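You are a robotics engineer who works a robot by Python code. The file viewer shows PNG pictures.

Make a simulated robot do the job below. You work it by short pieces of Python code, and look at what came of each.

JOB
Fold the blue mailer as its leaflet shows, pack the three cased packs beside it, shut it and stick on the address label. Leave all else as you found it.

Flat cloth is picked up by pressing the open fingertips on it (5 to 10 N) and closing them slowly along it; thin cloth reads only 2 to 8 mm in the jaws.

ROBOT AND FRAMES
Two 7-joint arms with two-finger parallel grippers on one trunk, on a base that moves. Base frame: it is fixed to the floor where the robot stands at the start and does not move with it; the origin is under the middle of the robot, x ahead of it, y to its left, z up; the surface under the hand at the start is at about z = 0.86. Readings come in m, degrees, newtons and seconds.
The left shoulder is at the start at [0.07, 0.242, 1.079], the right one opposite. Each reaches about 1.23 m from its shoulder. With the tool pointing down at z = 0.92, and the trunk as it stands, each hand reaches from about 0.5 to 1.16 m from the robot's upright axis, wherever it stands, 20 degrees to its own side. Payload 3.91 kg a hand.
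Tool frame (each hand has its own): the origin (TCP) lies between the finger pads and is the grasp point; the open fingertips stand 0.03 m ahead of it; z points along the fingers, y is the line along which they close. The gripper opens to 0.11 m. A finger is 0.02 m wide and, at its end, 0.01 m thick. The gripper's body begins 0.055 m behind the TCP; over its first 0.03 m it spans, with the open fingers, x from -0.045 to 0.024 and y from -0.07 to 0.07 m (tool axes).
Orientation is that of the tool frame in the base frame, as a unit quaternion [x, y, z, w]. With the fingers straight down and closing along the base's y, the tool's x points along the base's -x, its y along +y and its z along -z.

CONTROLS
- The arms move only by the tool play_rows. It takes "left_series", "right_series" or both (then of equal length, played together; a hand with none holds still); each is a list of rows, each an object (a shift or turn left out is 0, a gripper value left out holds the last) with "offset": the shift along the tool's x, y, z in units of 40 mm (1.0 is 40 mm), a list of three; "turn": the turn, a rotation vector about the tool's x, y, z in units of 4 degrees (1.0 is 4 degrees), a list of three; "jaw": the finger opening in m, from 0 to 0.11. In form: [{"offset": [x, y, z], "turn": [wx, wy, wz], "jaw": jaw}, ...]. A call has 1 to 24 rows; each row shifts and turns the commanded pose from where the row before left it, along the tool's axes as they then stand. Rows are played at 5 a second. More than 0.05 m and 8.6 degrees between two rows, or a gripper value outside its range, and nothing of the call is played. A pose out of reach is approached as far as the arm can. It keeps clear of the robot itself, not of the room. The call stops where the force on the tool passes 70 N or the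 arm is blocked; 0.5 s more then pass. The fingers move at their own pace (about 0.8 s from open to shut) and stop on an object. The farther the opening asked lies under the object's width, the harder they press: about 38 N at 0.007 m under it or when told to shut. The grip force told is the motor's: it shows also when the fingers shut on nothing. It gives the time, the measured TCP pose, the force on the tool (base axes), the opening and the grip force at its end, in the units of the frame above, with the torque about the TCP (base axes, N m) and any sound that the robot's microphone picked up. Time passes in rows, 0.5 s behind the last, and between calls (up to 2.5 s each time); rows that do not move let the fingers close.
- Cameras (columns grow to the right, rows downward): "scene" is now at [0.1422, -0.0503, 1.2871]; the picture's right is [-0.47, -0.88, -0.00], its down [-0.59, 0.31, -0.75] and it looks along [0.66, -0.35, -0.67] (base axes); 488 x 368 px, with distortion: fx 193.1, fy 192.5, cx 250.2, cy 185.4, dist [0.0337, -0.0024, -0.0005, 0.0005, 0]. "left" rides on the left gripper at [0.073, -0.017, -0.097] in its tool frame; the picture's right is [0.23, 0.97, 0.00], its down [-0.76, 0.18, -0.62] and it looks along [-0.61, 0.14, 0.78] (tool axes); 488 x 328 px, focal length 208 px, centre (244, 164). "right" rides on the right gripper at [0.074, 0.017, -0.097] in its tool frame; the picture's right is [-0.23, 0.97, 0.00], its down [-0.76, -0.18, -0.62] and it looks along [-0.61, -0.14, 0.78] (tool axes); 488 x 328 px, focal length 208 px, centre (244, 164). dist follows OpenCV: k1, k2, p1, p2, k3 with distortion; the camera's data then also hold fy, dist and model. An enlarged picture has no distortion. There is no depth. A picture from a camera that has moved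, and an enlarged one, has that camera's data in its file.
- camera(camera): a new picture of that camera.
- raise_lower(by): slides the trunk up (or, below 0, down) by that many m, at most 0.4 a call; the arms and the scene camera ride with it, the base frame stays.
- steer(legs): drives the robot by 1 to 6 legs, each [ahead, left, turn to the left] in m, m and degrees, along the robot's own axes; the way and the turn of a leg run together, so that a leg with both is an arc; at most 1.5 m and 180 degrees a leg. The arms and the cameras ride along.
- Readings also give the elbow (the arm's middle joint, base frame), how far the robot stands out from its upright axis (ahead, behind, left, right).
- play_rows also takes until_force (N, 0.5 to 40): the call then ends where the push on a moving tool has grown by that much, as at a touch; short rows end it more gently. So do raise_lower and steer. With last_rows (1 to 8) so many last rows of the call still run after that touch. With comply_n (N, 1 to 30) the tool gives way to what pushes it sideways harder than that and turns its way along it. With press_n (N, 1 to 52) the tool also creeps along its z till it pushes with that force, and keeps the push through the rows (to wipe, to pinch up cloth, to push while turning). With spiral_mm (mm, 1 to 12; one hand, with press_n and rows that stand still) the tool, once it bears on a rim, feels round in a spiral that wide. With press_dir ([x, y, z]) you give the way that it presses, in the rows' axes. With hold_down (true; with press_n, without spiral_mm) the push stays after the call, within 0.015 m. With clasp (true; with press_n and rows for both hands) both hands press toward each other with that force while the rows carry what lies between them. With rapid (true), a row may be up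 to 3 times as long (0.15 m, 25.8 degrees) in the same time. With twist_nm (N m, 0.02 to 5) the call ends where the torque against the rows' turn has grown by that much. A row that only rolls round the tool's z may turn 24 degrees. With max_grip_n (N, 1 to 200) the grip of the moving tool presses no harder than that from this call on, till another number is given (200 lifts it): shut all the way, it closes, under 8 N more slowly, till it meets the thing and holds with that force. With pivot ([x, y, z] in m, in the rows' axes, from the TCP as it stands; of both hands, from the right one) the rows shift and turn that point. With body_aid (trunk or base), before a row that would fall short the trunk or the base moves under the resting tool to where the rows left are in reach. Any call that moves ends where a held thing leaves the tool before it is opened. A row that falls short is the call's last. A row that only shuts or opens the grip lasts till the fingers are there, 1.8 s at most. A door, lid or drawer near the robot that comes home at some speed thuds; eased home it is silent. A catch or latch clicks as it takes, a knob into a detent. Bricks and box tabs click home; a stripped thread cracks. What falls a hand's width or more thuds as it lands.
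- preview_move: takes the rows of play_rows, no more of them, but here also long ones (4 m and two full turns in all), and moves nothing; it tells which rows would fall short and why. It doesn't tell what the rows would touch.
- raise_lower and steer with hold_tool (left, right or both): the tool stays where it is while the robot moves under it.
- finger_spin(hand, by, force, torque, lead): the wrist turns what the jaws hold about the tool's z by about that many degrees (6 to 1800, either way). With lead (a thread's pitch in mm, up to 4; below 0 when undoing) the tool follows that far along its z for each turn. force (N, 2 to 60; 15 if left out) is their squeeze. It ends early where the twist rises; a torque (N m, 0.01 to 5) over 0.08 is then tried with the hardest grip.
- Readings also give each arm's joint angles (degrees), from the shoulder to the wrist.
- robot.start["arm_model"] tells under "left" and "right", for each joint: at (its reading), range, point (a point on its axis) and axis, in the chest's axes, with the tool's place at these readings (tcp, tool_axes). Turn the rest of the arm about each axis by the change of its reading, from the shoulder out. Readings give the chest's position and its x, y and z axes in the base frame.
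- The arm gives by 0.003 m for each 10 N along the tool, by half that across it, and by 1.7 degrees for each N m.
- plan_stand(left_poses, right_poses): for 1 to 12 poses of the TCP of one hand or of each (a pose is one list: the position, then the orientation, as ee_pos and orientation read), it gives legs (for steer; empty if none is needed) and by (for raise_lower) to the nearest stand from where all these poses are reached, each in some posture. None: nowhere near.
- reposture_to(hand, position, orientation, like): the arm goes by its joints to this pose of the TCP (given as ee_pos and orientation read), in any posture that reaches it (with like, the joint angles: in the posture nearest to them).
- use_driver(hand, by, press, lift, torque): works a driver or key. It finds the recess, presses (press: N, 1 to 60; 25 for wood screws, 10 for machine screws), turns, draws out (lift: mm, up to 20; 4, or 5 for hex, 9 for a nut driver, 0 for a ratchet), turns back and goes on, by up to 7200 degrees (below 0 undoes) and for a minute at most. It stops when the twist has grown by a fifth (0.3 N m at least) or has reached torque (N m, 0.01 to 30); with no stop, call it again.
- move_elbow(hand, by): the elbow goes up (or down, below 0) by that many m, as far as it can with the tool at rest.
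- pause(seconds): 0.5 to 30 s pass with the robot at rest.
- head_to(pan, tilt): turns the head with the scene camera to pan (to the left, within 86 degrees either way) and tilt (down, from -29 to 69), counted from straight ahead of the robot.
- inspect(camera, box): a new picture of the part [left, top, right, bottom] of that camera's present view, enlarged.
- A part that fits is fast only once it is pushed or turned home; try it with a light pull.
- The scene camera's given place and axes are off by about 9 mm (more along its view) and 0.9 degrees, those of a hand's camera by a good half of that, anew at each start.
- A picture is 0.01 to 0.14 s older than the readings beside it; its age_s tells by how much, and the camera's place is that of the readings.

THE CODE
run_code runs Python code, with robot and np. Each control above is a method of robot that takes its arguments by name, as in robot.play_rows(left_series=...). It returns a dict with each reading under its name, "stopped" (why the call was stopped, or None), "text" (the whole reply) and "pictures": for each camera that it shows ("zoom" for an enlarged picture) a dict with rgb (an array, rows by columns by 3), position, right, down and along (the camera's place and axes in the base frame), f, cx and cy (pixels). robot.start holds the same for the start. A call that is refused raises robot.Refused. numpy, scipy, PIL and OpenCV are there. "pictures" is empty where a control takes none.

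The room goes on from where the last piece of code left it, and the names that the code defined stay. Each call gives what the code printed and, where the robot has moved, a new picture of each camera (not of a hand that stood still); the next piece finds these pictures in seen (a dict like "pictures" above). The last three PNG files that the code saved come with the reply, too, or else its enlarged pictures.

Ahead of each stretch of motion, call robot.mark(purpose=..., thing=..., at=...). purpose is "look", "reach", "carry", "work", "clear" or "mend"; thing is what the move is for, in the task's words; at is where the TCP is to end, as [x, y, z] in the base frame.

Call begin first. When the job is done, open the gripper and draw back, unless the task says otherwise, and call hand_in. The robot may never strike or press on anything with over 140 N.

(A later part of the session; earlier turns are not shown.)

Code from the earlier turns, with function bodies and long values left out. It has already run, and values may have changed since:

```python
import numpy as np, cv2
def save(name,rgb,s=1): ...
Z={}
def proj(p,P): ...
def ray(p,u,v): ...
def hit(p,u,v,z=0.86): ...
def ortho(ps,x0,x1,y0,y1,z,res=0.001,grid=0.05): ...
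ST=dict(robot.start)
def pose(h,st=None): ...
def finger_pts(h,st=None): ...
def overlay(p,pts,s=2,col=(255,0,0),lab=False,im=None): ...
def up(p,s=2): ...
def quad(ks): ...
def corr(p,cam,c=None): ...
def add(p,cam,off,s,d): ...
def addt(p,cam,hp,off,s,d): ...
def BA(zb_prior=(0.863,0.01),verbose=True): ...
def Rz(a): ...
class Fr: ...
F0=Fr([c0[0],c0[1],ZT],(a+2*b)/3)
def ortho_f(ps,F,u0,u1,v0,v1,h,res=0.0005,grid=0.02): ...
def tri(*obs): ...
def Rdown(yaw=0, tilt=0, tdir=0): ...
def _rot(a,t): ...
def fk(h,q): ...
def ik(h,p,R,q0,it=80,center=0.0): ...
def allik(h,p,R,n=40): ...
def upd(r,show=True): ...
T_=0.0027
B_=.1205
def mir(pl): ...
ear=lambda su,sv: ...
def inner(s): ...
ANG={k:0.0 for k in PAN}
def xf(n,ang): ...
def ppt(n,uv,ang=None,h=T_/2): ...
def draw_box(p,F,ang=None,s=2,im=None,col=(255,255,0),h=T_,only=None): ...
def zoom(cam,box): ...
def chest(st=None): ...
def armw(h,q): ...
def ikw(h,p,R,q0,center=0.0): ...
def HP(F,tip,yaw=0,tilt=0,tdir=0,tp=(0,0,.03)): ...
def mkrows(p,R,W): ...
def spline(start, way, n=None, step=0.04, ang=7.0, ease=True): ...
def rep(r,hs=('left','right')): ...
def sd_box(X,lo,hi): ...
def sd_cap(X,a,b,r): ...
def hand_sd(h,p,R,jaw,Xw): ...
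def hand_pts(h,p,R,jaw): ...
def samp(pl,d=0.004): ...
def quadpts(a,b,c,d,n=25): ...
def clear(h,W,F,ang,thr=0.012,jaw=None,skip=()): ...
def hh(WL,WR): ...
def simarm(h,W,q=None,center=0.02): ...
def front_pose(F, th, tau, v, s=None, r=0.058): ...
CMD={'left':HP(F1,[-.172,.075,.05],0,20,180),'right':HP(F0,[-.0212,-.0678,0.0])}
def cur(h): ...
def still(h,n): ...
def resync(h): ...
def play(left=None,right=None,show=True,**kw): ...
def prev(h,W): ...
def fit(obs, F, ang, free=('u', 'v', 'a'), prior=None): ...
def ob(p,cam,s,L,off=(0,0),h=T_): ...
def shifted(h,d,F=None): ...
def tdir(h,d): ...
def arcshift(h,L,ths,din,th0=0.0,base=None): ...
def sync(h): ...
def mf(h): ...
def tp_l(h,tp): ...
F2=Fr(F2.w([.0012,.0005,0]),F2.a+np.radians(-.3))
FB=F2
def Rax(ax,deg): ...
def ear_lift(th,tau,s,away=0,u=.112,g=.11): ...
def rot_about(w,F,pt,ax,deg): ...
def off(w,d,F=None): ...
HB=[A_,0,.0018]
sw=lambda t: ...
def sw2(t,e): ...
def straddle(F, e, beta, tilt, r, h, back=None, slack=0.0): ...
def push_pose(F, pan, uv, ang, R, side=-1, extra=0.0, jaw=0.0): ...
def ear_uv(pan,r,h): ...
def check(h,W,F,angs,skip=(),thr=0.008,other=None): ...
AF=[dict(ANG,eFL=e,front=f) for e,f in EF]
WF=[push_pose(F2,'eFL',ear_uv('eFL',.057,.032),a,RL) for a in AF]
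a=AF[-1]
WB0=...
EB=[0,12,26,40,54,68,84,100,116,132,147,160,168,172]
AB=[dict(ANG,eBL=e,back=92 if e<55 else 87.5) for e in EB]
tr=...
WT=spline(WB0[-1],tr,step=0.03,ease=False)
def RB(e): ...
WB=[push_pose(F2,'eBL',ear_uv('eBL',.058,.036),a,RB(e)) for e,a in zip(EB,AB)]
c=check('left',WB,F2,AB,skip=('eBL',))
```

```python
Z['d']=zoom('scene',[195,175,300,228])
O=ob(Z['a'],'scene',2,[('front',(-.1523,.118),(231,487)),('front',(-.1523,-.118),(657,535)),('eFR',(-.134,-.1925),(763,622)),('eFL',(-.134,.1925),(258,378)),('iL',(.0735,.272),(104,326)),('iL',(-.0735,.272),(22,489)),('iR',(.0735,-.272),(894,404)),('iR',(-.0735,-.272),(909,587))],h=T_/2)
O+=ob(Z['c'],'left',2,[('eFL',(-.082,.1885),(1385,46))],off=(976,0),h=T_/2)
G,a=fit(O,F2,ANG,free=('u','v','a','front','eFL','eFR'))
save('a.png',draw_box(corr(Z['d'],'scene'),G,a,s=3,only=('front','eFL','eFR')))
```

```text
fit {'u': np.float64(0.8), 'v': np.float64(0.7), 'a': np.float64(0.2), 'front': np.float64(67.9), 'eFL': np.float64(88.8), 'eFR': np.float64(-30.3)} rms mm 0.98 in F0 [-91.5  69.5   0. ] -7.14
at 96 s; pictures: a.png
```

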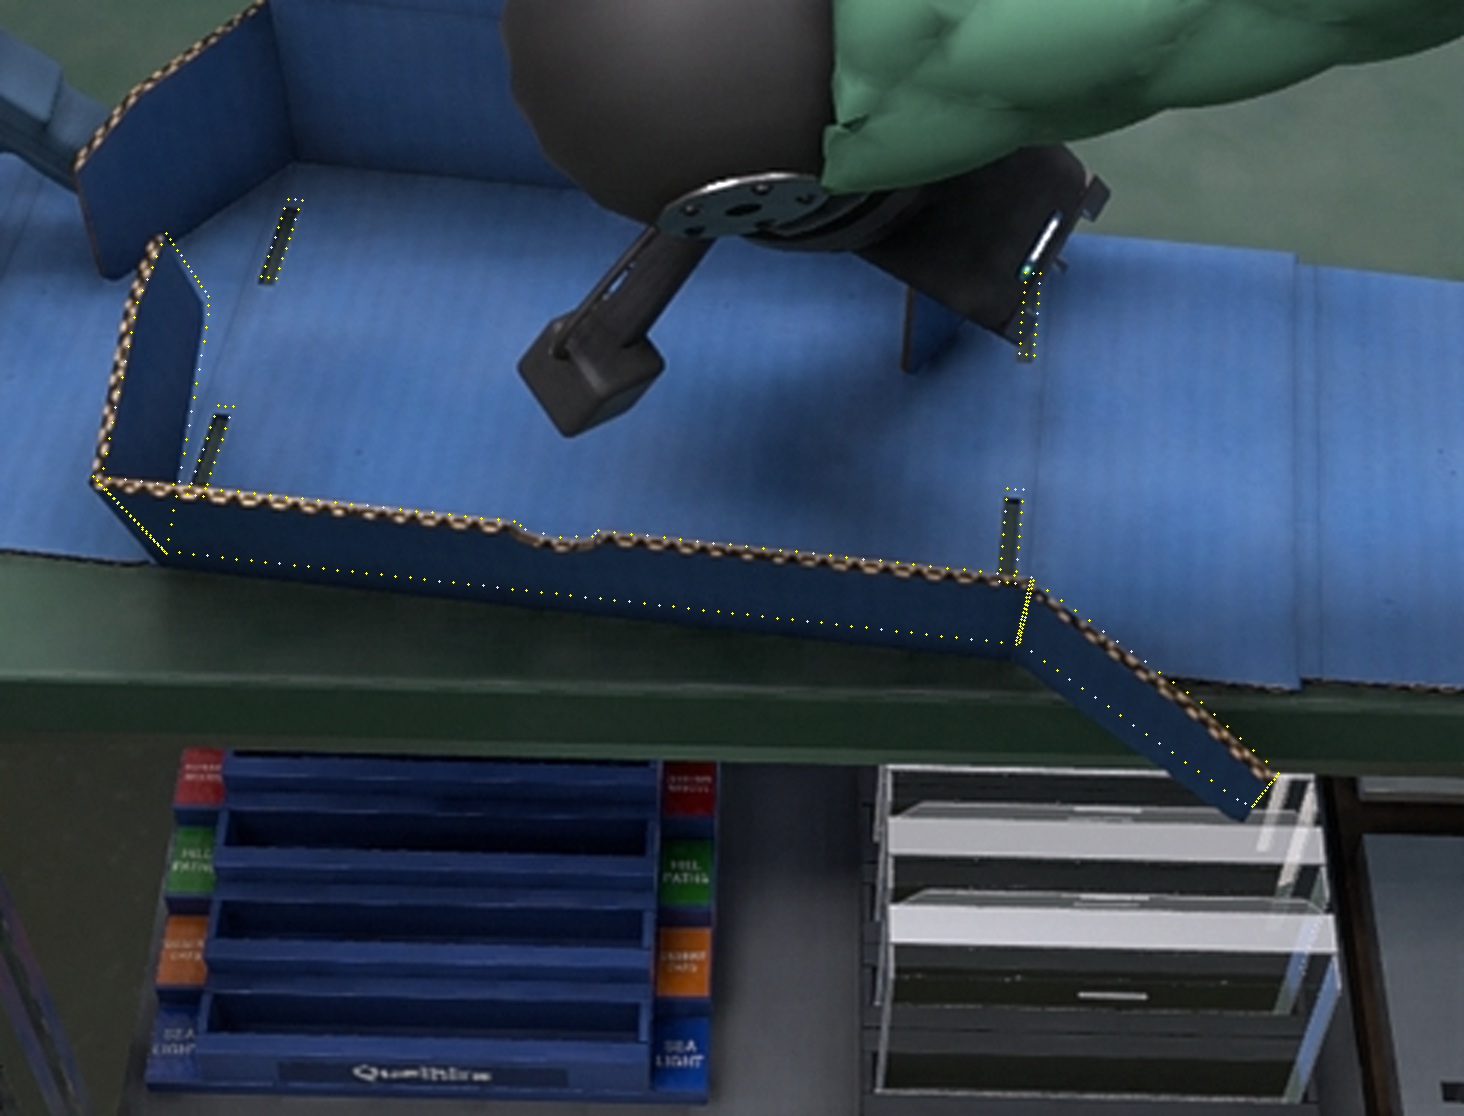

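```python
ANG.update(front=68,eFL=87,eFR=-31,eBL=54)
D=np.array([.04,0,0]); fr=[.06,.18,.34,.52,.70,.86,.96,1]
robot.mark(purpose='carry',thing='blue mailer',at=(pose('right')[0]+FB.R@D).tolist())
play(left=[shifted('left',D*f) for f in fr],right=[shifted('right',D*f) for f in fr])
F3=Fr(F2.w(D),F2.a)
Z['a']=zoom('scene',[165,120,320,225]); Z['d']=zoom('scene',[195,168,300,221])
a=dict(ANG,front=82)
save('a.png',draw_box(corr(Z['a'],'scene'),F3,a,s=3)); save('b.png',draw_box(corr(Z['d'],'scene'),F3,a,s=3,only=('front','eFL','eFR')))
```

```text
t 98.2 stopped: None
  >> left joints allow a turn about the tool's z of: [20.0, -360.0]
  >> right joints allow a turn about the tool's z of: [80.0, -320.0]
   left tip [ 78.8 163.   32.8] z [ 0.135 -0.647 -0.751] F [1.1 0.3 1.1] M [-0.04  0.01  0.02] gap 0.0 grip 30.1 q [  74.   55.  -91.  102.  -70.   48. -155.] elb [-0.35  0.59  0.32]
   right tip [ 78.2 -94.1  37.6] z [ 0.521 -0.272 -0.809] F [-7.8 -1.6 23.8] M [-0.41 -0.01  0.  ] gap 0.0021 grip 38.6 q [  88.   29. -110.  115.   50.  -93.  130.] elb [-0.03 -0.51  0.39]
   meas-cmd left [-0.3  0.3 -3.3] deg 0.31
   meas-cmd right [-3.4  3.5  6.2] deg 0.78
at 98 s; pictures: scene, right, left, a.png, b.png
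```

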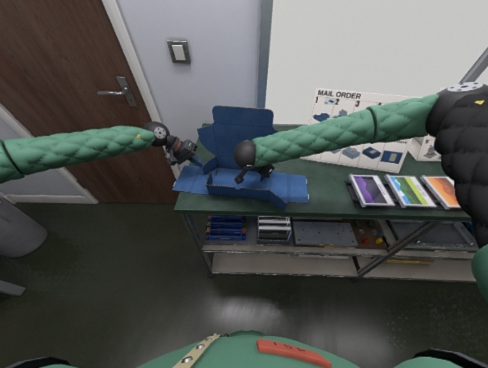

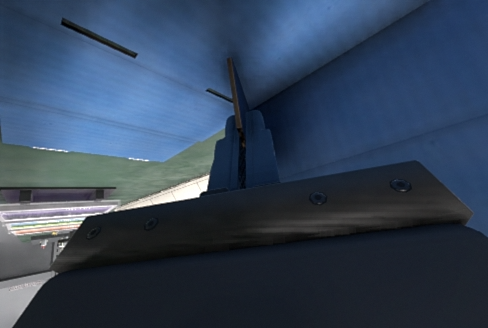

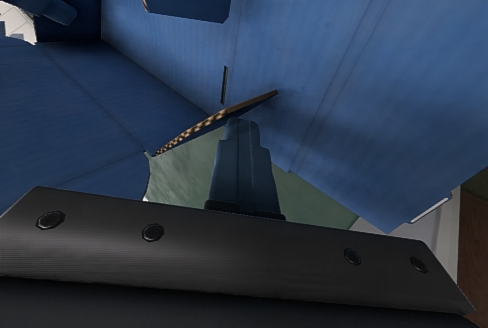

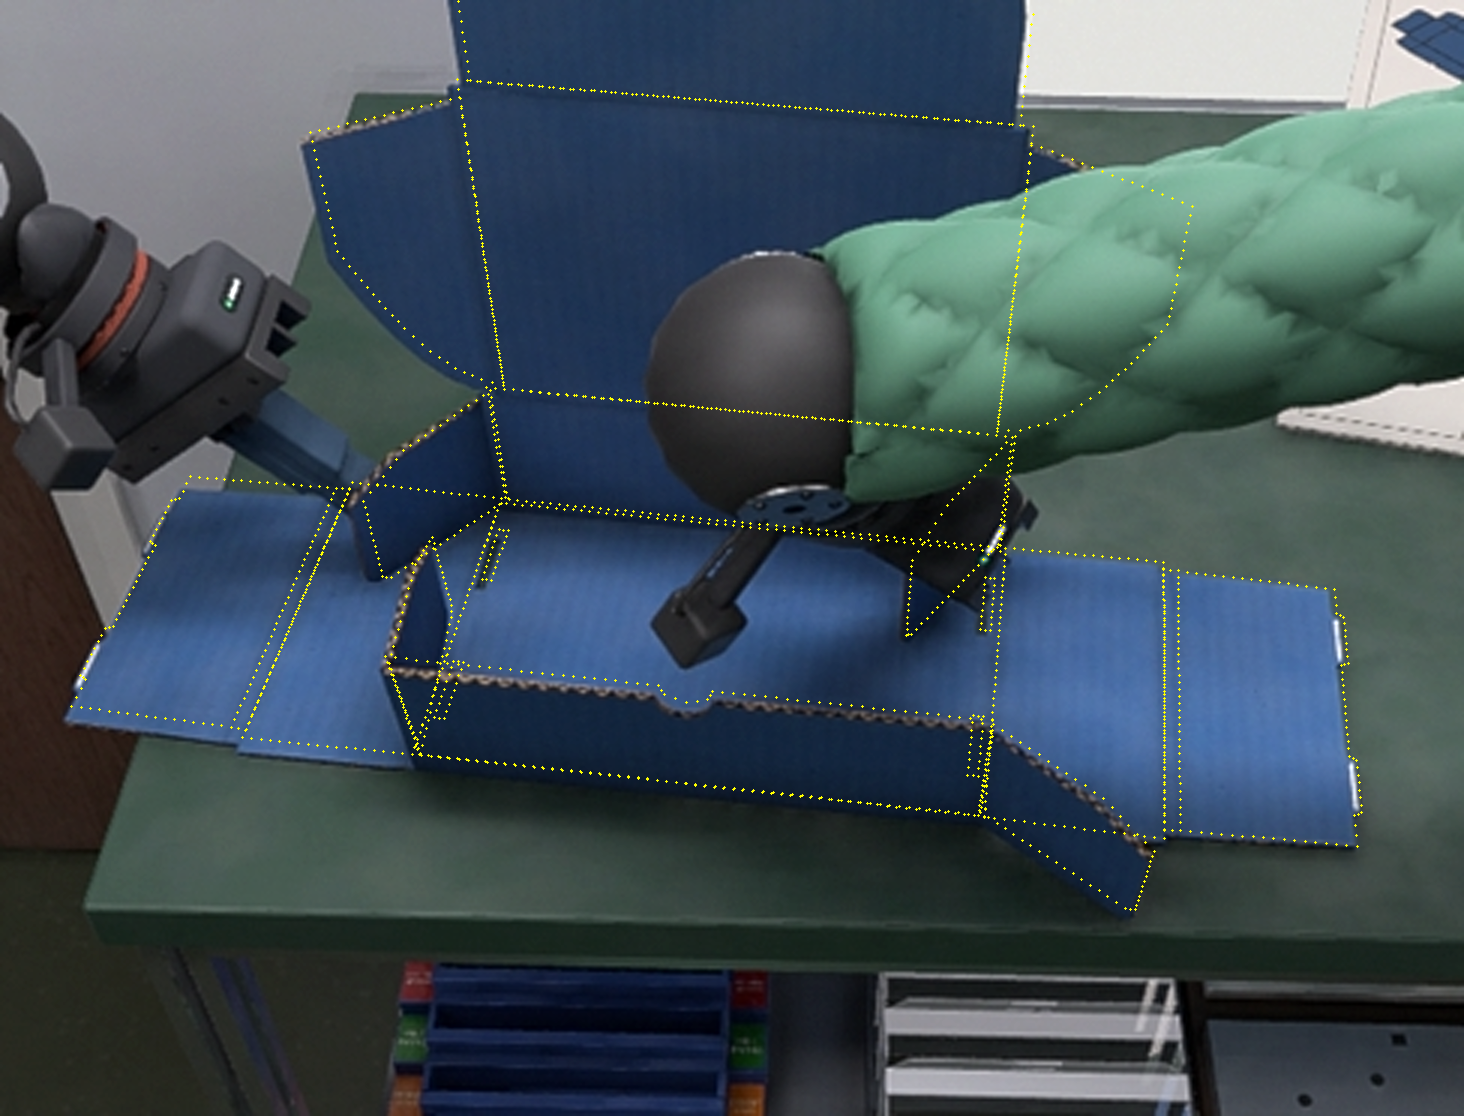

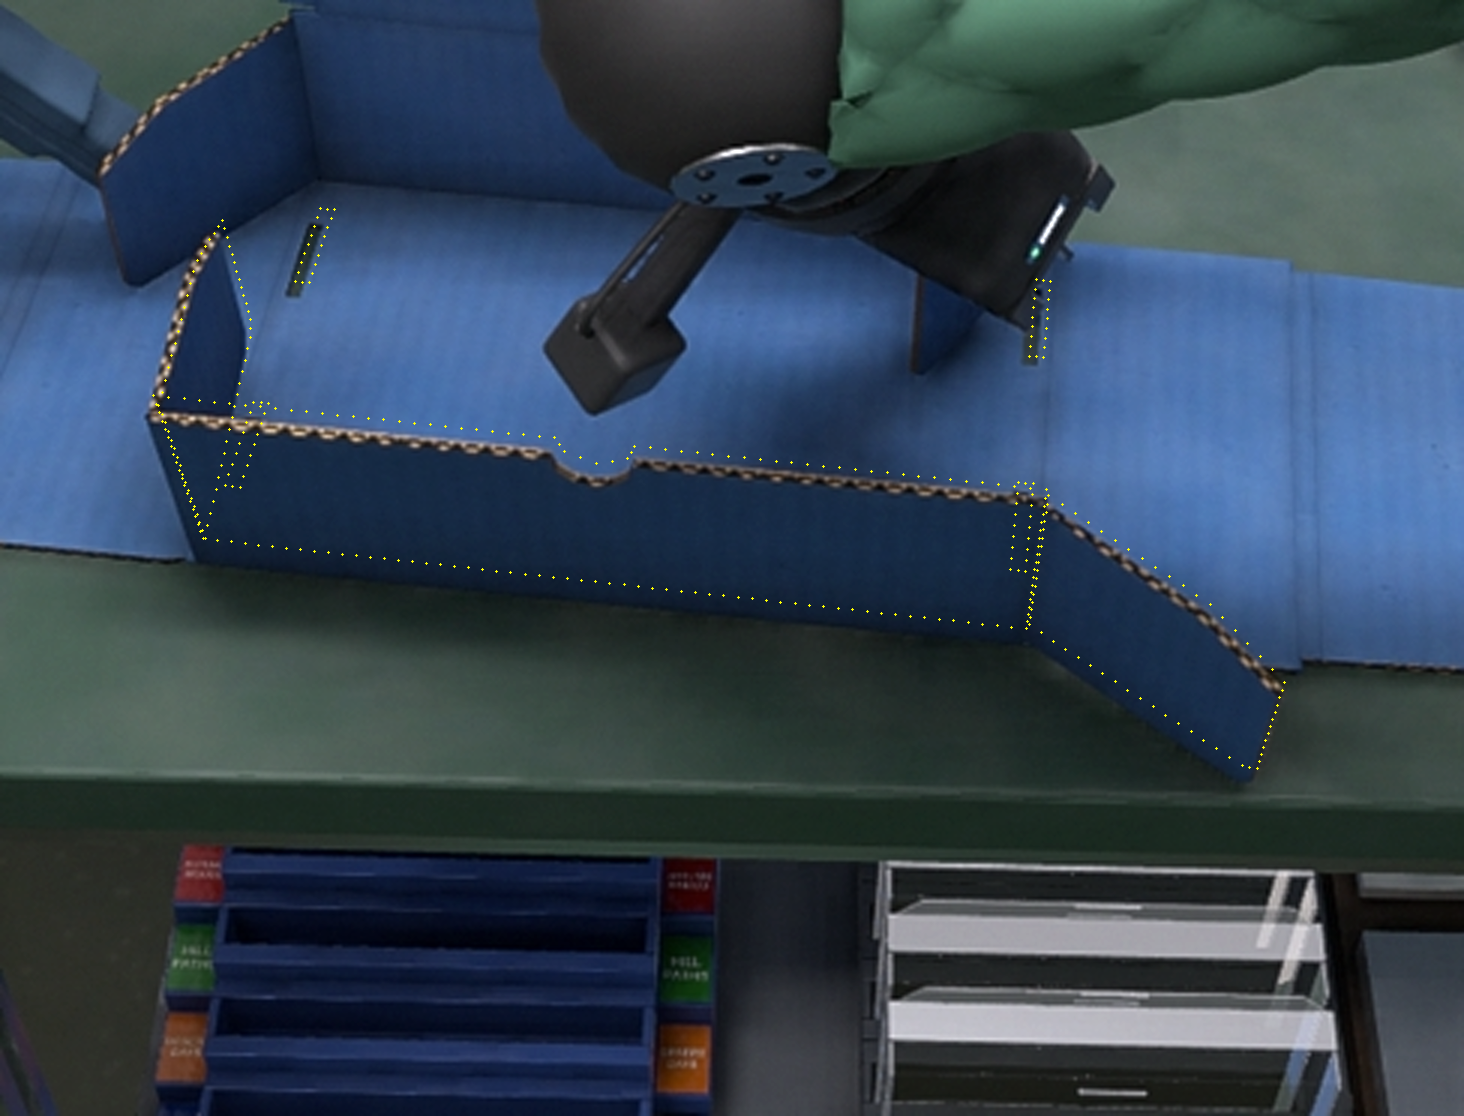

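```python
O=ob(Z['a'],'scene',3,[('front',(-.1523,.118),(385,668)),('front',(-.1523,-.118),(993,727)),('eFR',(-.134,-.1925),(1152,853)),('iL',(.0735,.272),(184,489)),('iL',(-.0735,.272),(66,719)),('iR',(.0735,-.272),(1331,590)),('iR',(-.0735,-.272),(1355,845)),('wL',(.278,.1735),(303,143))],h=T_*.75)
F3,a=fit(O,F3,ANG,free=('u','v','a','front','eFR','back')); FB=F3; ANG.update(front=a['front'],eFR=a['eFR'])
KC=np.array([.00019,.00019,.00038])
def resync(h):
    p,R=pose(h); f=np.array(ST[h+'_contact_force']); fl=R.T@f
    CMD[h]=(p-R@(fl*KC)*(np.linalg.norm(f)>2),CMD[h][1])
resync('right'); sync('left')
pm,Rm=pose('right'); tgt=rot_about((pm,CMD['right'][1],None),F3,HB,[0,-1,0],-5.0)
WR=spline(cur('right'),[tgt],n=3,ease=False)
def RB(e): 
    t=np.interp(e,[0,60,110,172],[42,41,30,27]); d=np.interp(e,[0,60,110,172],[88,103,122,142]); return F3.R@Rdown(0,t,d)
EB=[56,62,72,86,101,116,132,147,160,168,173]
AB=[dict(ANG,eBL=e,back=87) for e in EB]
WB=[push_pose(F3,'eBL',ear_uv('eBL',.058,.036),a,RB(e)) for e,a in zip(EB,AB)]
c=check('left',WB,F3,AB,skip=('eBL',),thr=0.005); print(c); assert not c
robot.mark(purpose='work',thing='blue mailer back left ear',at=WB[-1][0].tolist())
play(left=WB+[WB[-1]]*2,right=WR); print(mf('left'),mf('right'))
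Z['a']=zoom('scene',[165,110,320,215]); Z['c']=zoom('left',[0,0,488,240]); Z['b']=zoom('right',[120,20,488,200])
save('a.png',draw_box(corr(Z['a'],'scene'),F3,AB[-1],s=3)); save('b.png',np.hstack([draw_box(corr(Z['b'],'right'),F3,AB[-1]),draw_box(corr(Z['c'],'left'),F3,AB[-1])]))
```

```text
fit {'u': np.float64(-3.2), 'v': np.float64(0.8), 'a': np.float64(0.8), 'front': np.float64(82.1), 'eFR': np.float64(-31.3), 'back': np.float64(92.6)} rms mm 0.57 in F0 [-55.8  65.    0. ] -6.61
[]
t 100.8 stopped: None
   left_mean force: [-0.6, 0.44, -0.25]
   right_mean force: [0.25, -1.17, 2.22]
  >> left joints allow a turn about the tool's z of: [80.0, -340.0]
  >> right joints allow a turn about the tool's z of: [70.0, -310.0]
   left tip [62.8 61.1 39.7] z [ 0.358 -0.28  -0.891] F [-1.2  0.5 -0.6] M [-0.01  0.01  0.01] gap 0.0 grip 29.6 q [  83.   43. -100.  111. -115.   53. -112.] elb [-0.29  0.53  0.35]
   right tip [ 42.5 -97.3  40.1] z [ 0.44  -0.28  -0.853] F [ 0.6 -1.4  1.6] M [-0.15  0.09 -0.02] gap 0.0021 grip 37.9 q [  88.   30. -109.  113.   55.  -92.  127.] elb [-0.08 -0.51  0.39]
   meas-cmd left [-0.6 -0.7  1.4] deg 0.26
   meas-cmd right [-0.8 -1.9 -0.7] deg 0.70
[-0.72  0.2  -0.25] [ 0.65 -1.01  2.22]
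at 101 s; pictures: scene, right, left, a.png, b.png
```

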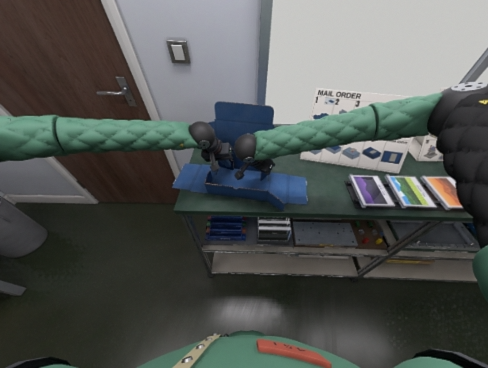

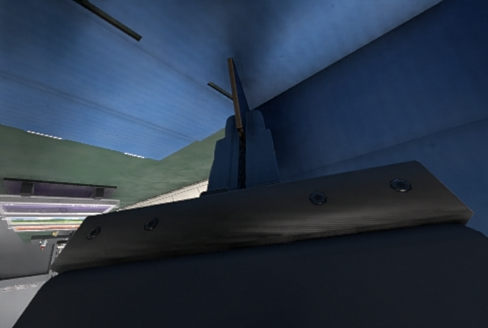

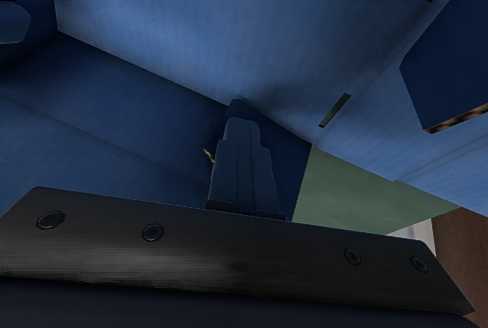

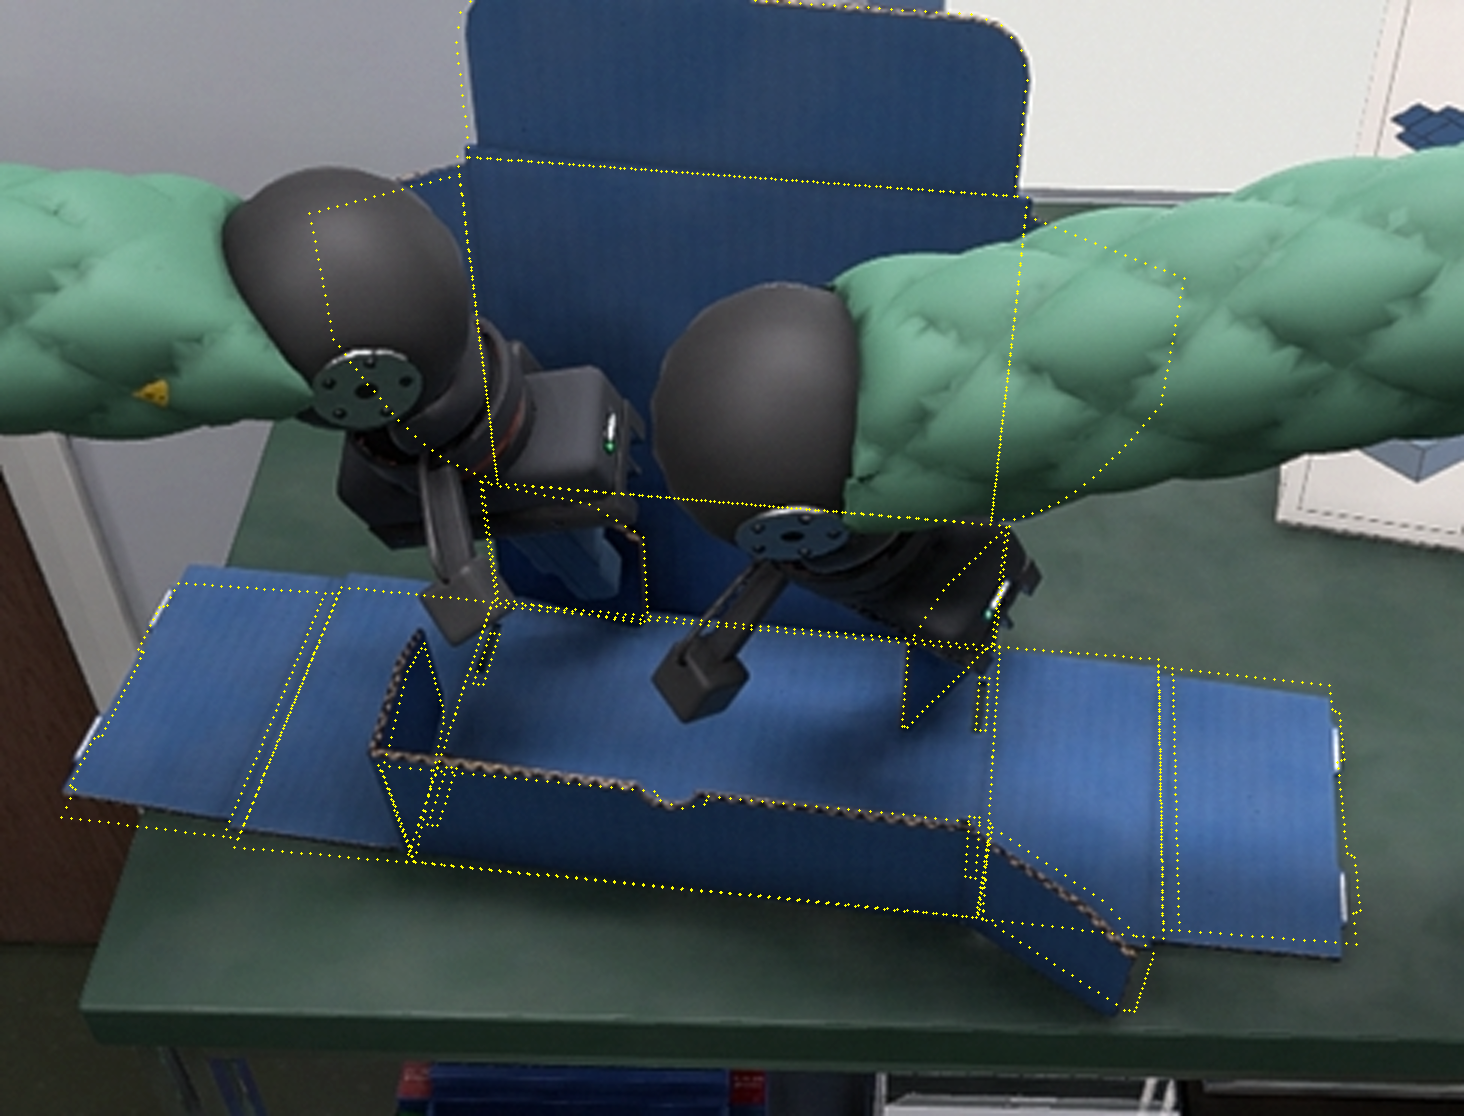

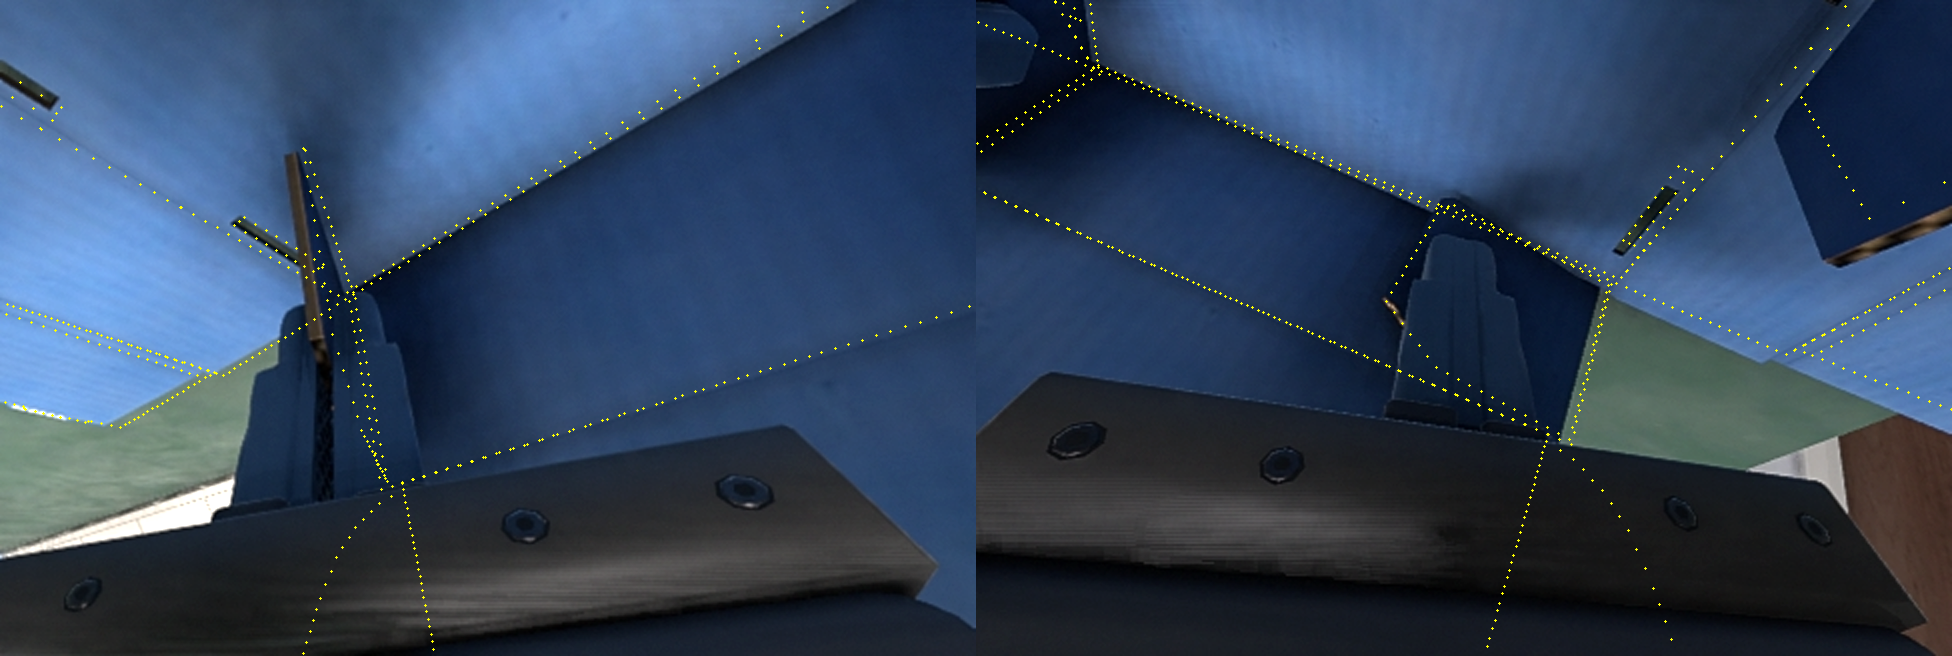

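```python
O=ob(Z['a'],'scene',3,[('front',(-.1523,.118),(372,750)),('iL',(.0735,.272),(189,565)),('iL',(-.0735,.272),(62,791)),('iR',(.0735,-.272),(1332,699)),('iR',(-.0735,-.272),(1340,957)),('lid',(.307,.11),(465,144)),('lid',(.307,-.11),(1031,197))],h=T_*.75)
F4,a=fit(O,F3,ANG,free=('u','v','a','front','back')); FB=F4; ANG.update(front=a['front'],back=a['back'],eBL=85)
WB0=[push_pose(F4,'eBL',ear_uv('eBL',.058,.036),dict(ANG,eBL=e),F4.R@Rdown(0,t,d)) for e,t,d in((163,27,140),(142,28,133),(118,29,123),(94,30,110),(72,30,100))]
UC=.012
tr=[HP(F4,[.02,.21,.04],0,30,92)+(0.0,),HP(F4,[UC,.275,.03],0,30,90)+(0.0,),HP(F4,[UC,.297,.008],0,30,90)+(0.0,),HP(F4,[UC,.284,-.019],0,30,90)+(0.0,)]
WT=spline(WB0[-1],tr,step=0.032,ease=False)
c=check('left',WT,F4,ANG,thr=0.004); print(len(WT),c, 'table left edge',F4.l(F0.w([-.05,.303,0]))); assert not c
prev('left',WB0+WT)
robot.mark(purpose='reach',thing='blue mailer left side wall',at=tr[-1][0].tolist())
play(left=WB0+WT)
Z['a']=zoom('scene',[165,110,320,215]); Z['c']=zoom('left',[0,0,488,240])
save('a.png',draw_box(corr(Z['a'],'scene'),F4,s=3)); save('b.png',draw_box(corr(Z['c'],'left'),F4,s=3))
```

```text
fit {'u': np.float64(3.4), 'v': np.float64(2.7), 'a': np.float64(-2.3), 'front': np.float64(82.3), 'back': np.float64(86.8)} rms mm 0.50 in F0 [-52.1  67.3   0. ] -8.88
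6 [] table left edge [-0.03431113  0.23322326  0.        ]
left preview: every row is in reach
t 103.5 stopped: None
  >> left joints allow a turn about the tool's z of: [10.0, -350.0]
   left tip [ 10.5 284.4 -16.8] z [ 0.002 -0.504 -0.864] F [-0.1 -0.7  0.6] M [-0.02 -0.01 -0.01] gap 0.0 grip 29.0 q [  77.   58.  -97.   95.  -69.   60. -163.] elb [-0.43  0.6   0.34]
   meas-cmd left [-1.5  0.5  2.1] deg 0.30
at 103 s; pictures: scene, left, a.png, b.png
```

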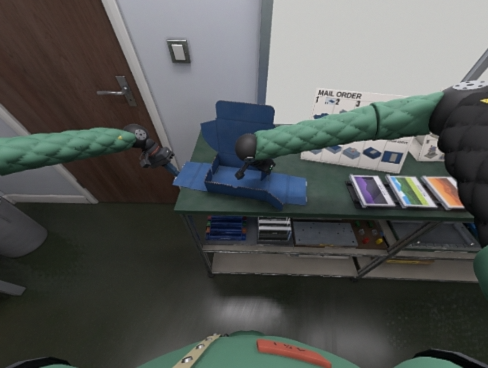

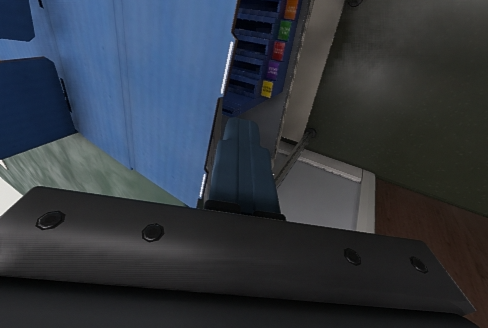

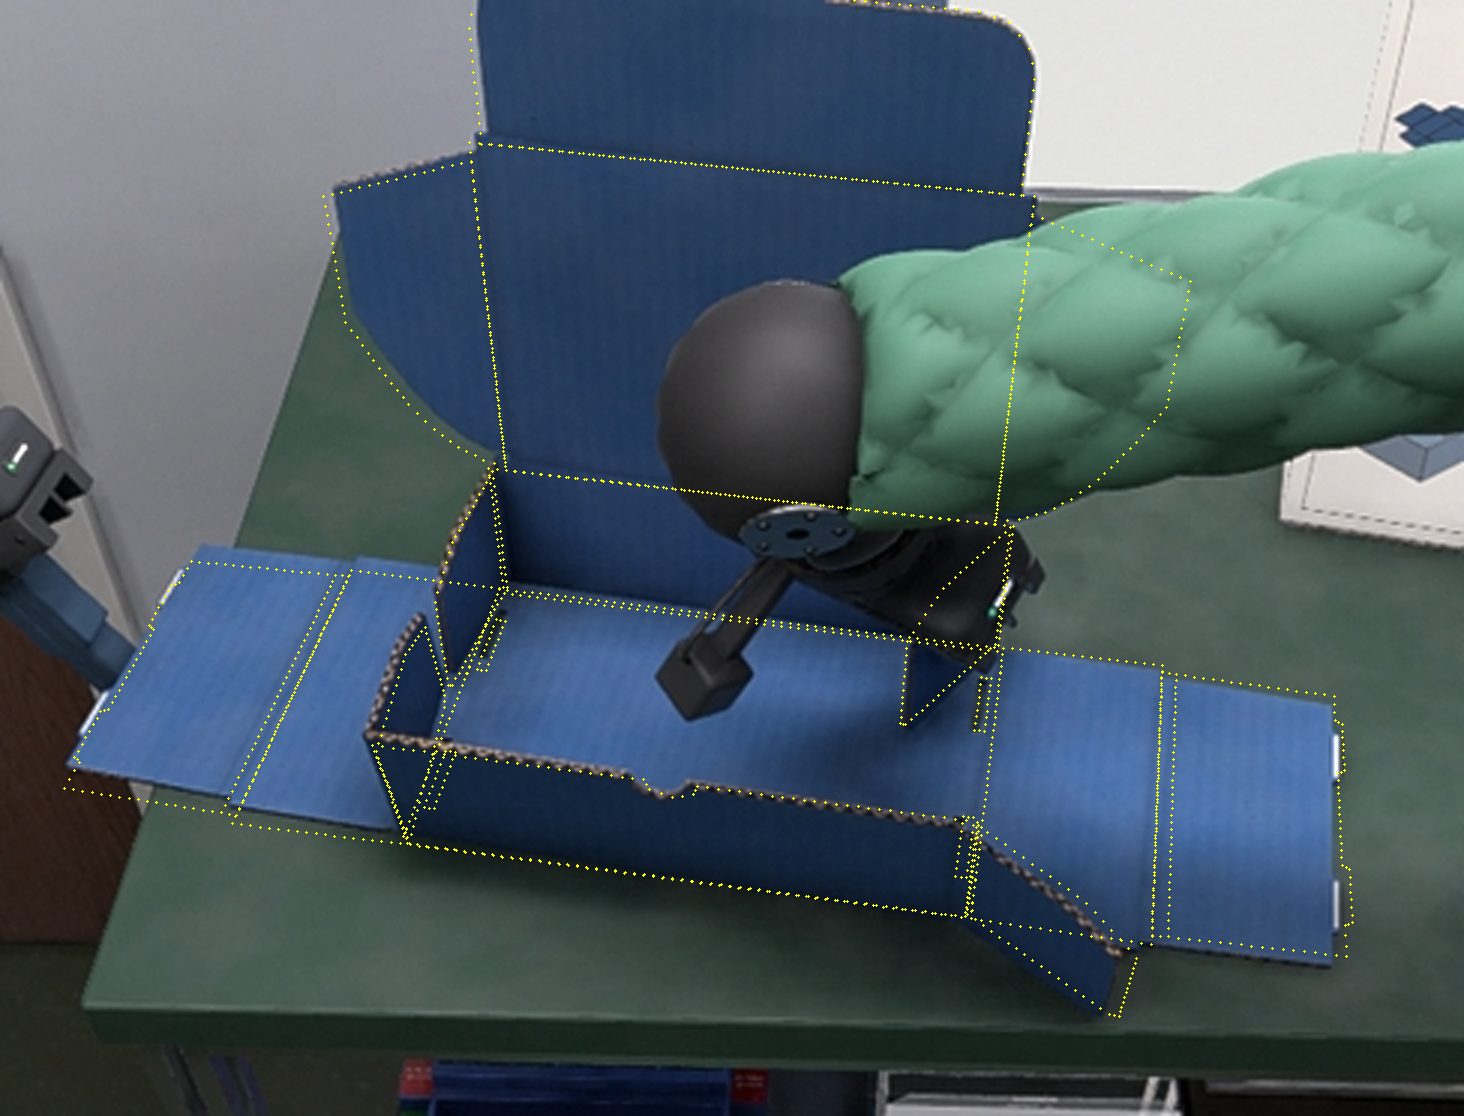

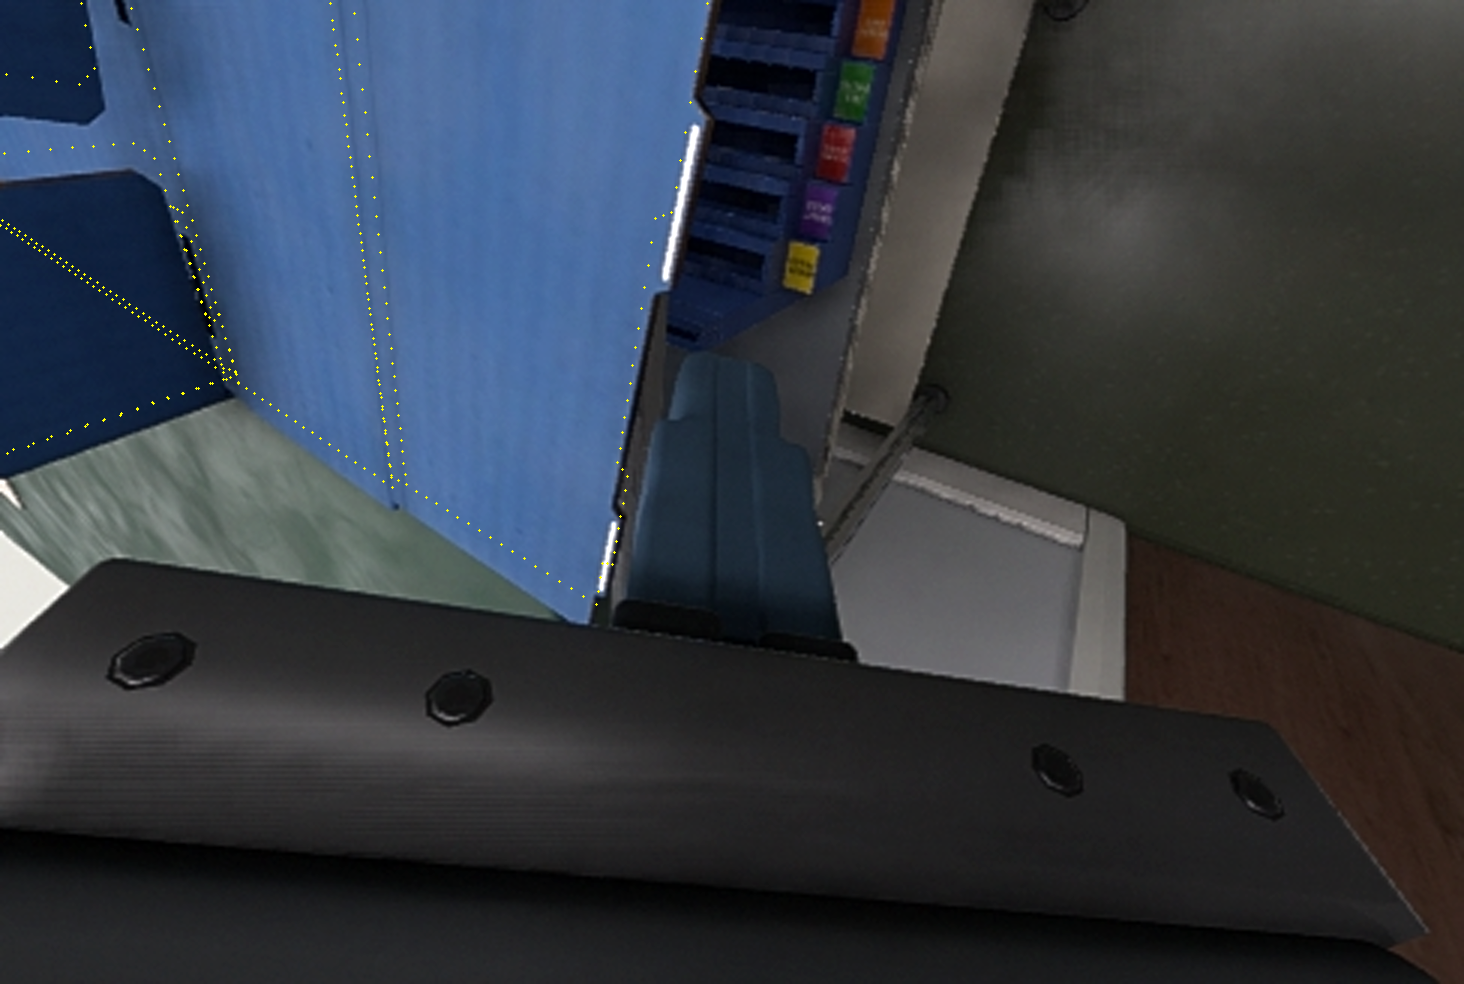

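```python
O=ob(Z['a'],'scene',3,[('front',(-.1523,.118),(367,735)),('iL',(.0735,.272),(198,546)),('iL',(-.0735,.272),(68,764)),('iR',(.0735,-.272),(1333,704)),('iR',(-.0735,-.272),(1331,966)),('lid',(.307,.11),(476,131)),('lid',(.307,-.11),(1037,196)),('eBL',(.082,.1885),(452,668)),('eBL',(.134,.1925),(434,592)),('eFL',(-.134,.1925),(421,617))],h=T_*.75)
F5,a=fit(O,F4,ANG,free=('u','v','a','front','back','eBL','eFL')); FB=F5; ANG.update({k:a[k] for k in('front','back','eBL','eFL')})
def side_edge(F,s,th,tau,sl,u,R_=.150):
    # s=+1 left / -1 right; inner finger's outer face under the flap's free edge
    t=np.radians(th); E=np.array([u,s*(B_+R_*np.cos(t)+T_/2*np.sin(t)),T_/2+R_*np.sin(t)-T_/2*np.cos(t)])
    return HP(F,E,0,tau,90*s,tp=(0,-s*.0095,.03-sl))+(0.0,)
def side_face(F,s,al,rho,d,tau,u):
    n='L' if s>0 else 'R'; a=dict(ANG); a.update({'o'+n:al,'t'+n:min(rho,90) if rho>30 else rho/2,'i'+n:max(0,rho-90) if rho>30 else rho/2})
    return push_pose(F,'i'+n,(u,s*(.2005+d)),a,F.R@Rdown(0,tau,90*s)),a
UC=.008
W1=[side_edge(F5,1,th,30,.014,UC,R) for th,R in((-1,.1525),(4,.151),(11,.150),(19,.149),(28,.1485),(38,.149),(48,.150),(58,.150))]
A1=[dict(ANG,oL=th) for th in(0,4,11,19,28,38,48,58)]
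for al,rho,tau in((63,10,29),(74,10,27),(83,10,25),(89,10,24),(90,16,24)):
    w,a=side_face(F5,1,al,rho,.059,tau,UC); W1.append(w); A1.append(a)
print([(F5.l(w[0]+w[1][:,2]*.03)*1e3).round() for w in W1])
c=check('left',W1,F5,A1,skip=('iL',)); print(c); assert not c
prev('left',W1)
robot.mark(purpose='work',thing='blue mailer left side wall',at=W1[-1][0].tolist())
play(left=W1+[W1[-1]]*2); print(mf('left'),mf('right'))
Z['a']=zoom('scene',[165,110,320,215]); Z['c']=zoom('left',[0,0,488,240]); Z['b']=zoom('right',[244,0,488,164])
save('a.png',draw_box(corr(Z['a'],'scene'),F5,A1[-1],s=3)); save('b.png',draw_box(corr(Z['c'],'left'),F5,A1[-1],s=3))
```

```text
fit {'u': np.float64(3.9), 'v': np.float64(2.7), 'a': np.float64(-1.8), 'front': np.float64(81.2), 'back': np.float64(86.7), 'eBL': np.float64(85.2), 'eFL': np.float64(87.3)} rms mm 0.78 in F0 [-47.9  69.3   0. ] -10.7
[array([  8., 274., -20.]), array([  8., 272.,  -6.]), array([  8., 269.,  12.]), array([  8., 263.,  32.]), array([  8., 253.,  53.]), array([  8., 240.,  75.]), array([  8., 223.,  95.]), array([  8., 202., 111.]), array([  8., 183., 126.]), array([  8., 158., 136.]), array([  8., 136., 140.]), array([  8., 121., 141.]), array([  8., 111., 140.])]
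[]
left preview: every row is in reach
t 106.5 stopped: None
   left_mean force: [0.55, 0.94, -0.47]
   right_mean force: [-0.12, -1.47, 3.16]
  >> left joints allow a turn about the tool's z of: [30.0, -330.0]
   left tip [  7.  113.  140.1] z [-0.001 -0.407 -0.913] F [ 0.1  0.8 -0.7] M [0.06 0.04 0.  ] gap 0.0 grip 29.3 q [  88.   49.  -95.  107.  -76.   67. -137.] elb [-0.37  0.54  0.4 ]
   meas-cmd left [-0.9  1.8 -0.2] deg 0.32
[ 0.1   1.08 -0.47] [ 0.51 -1.38  3.16]
at 107 s; pictures: scene, left, a.png, b.png
```

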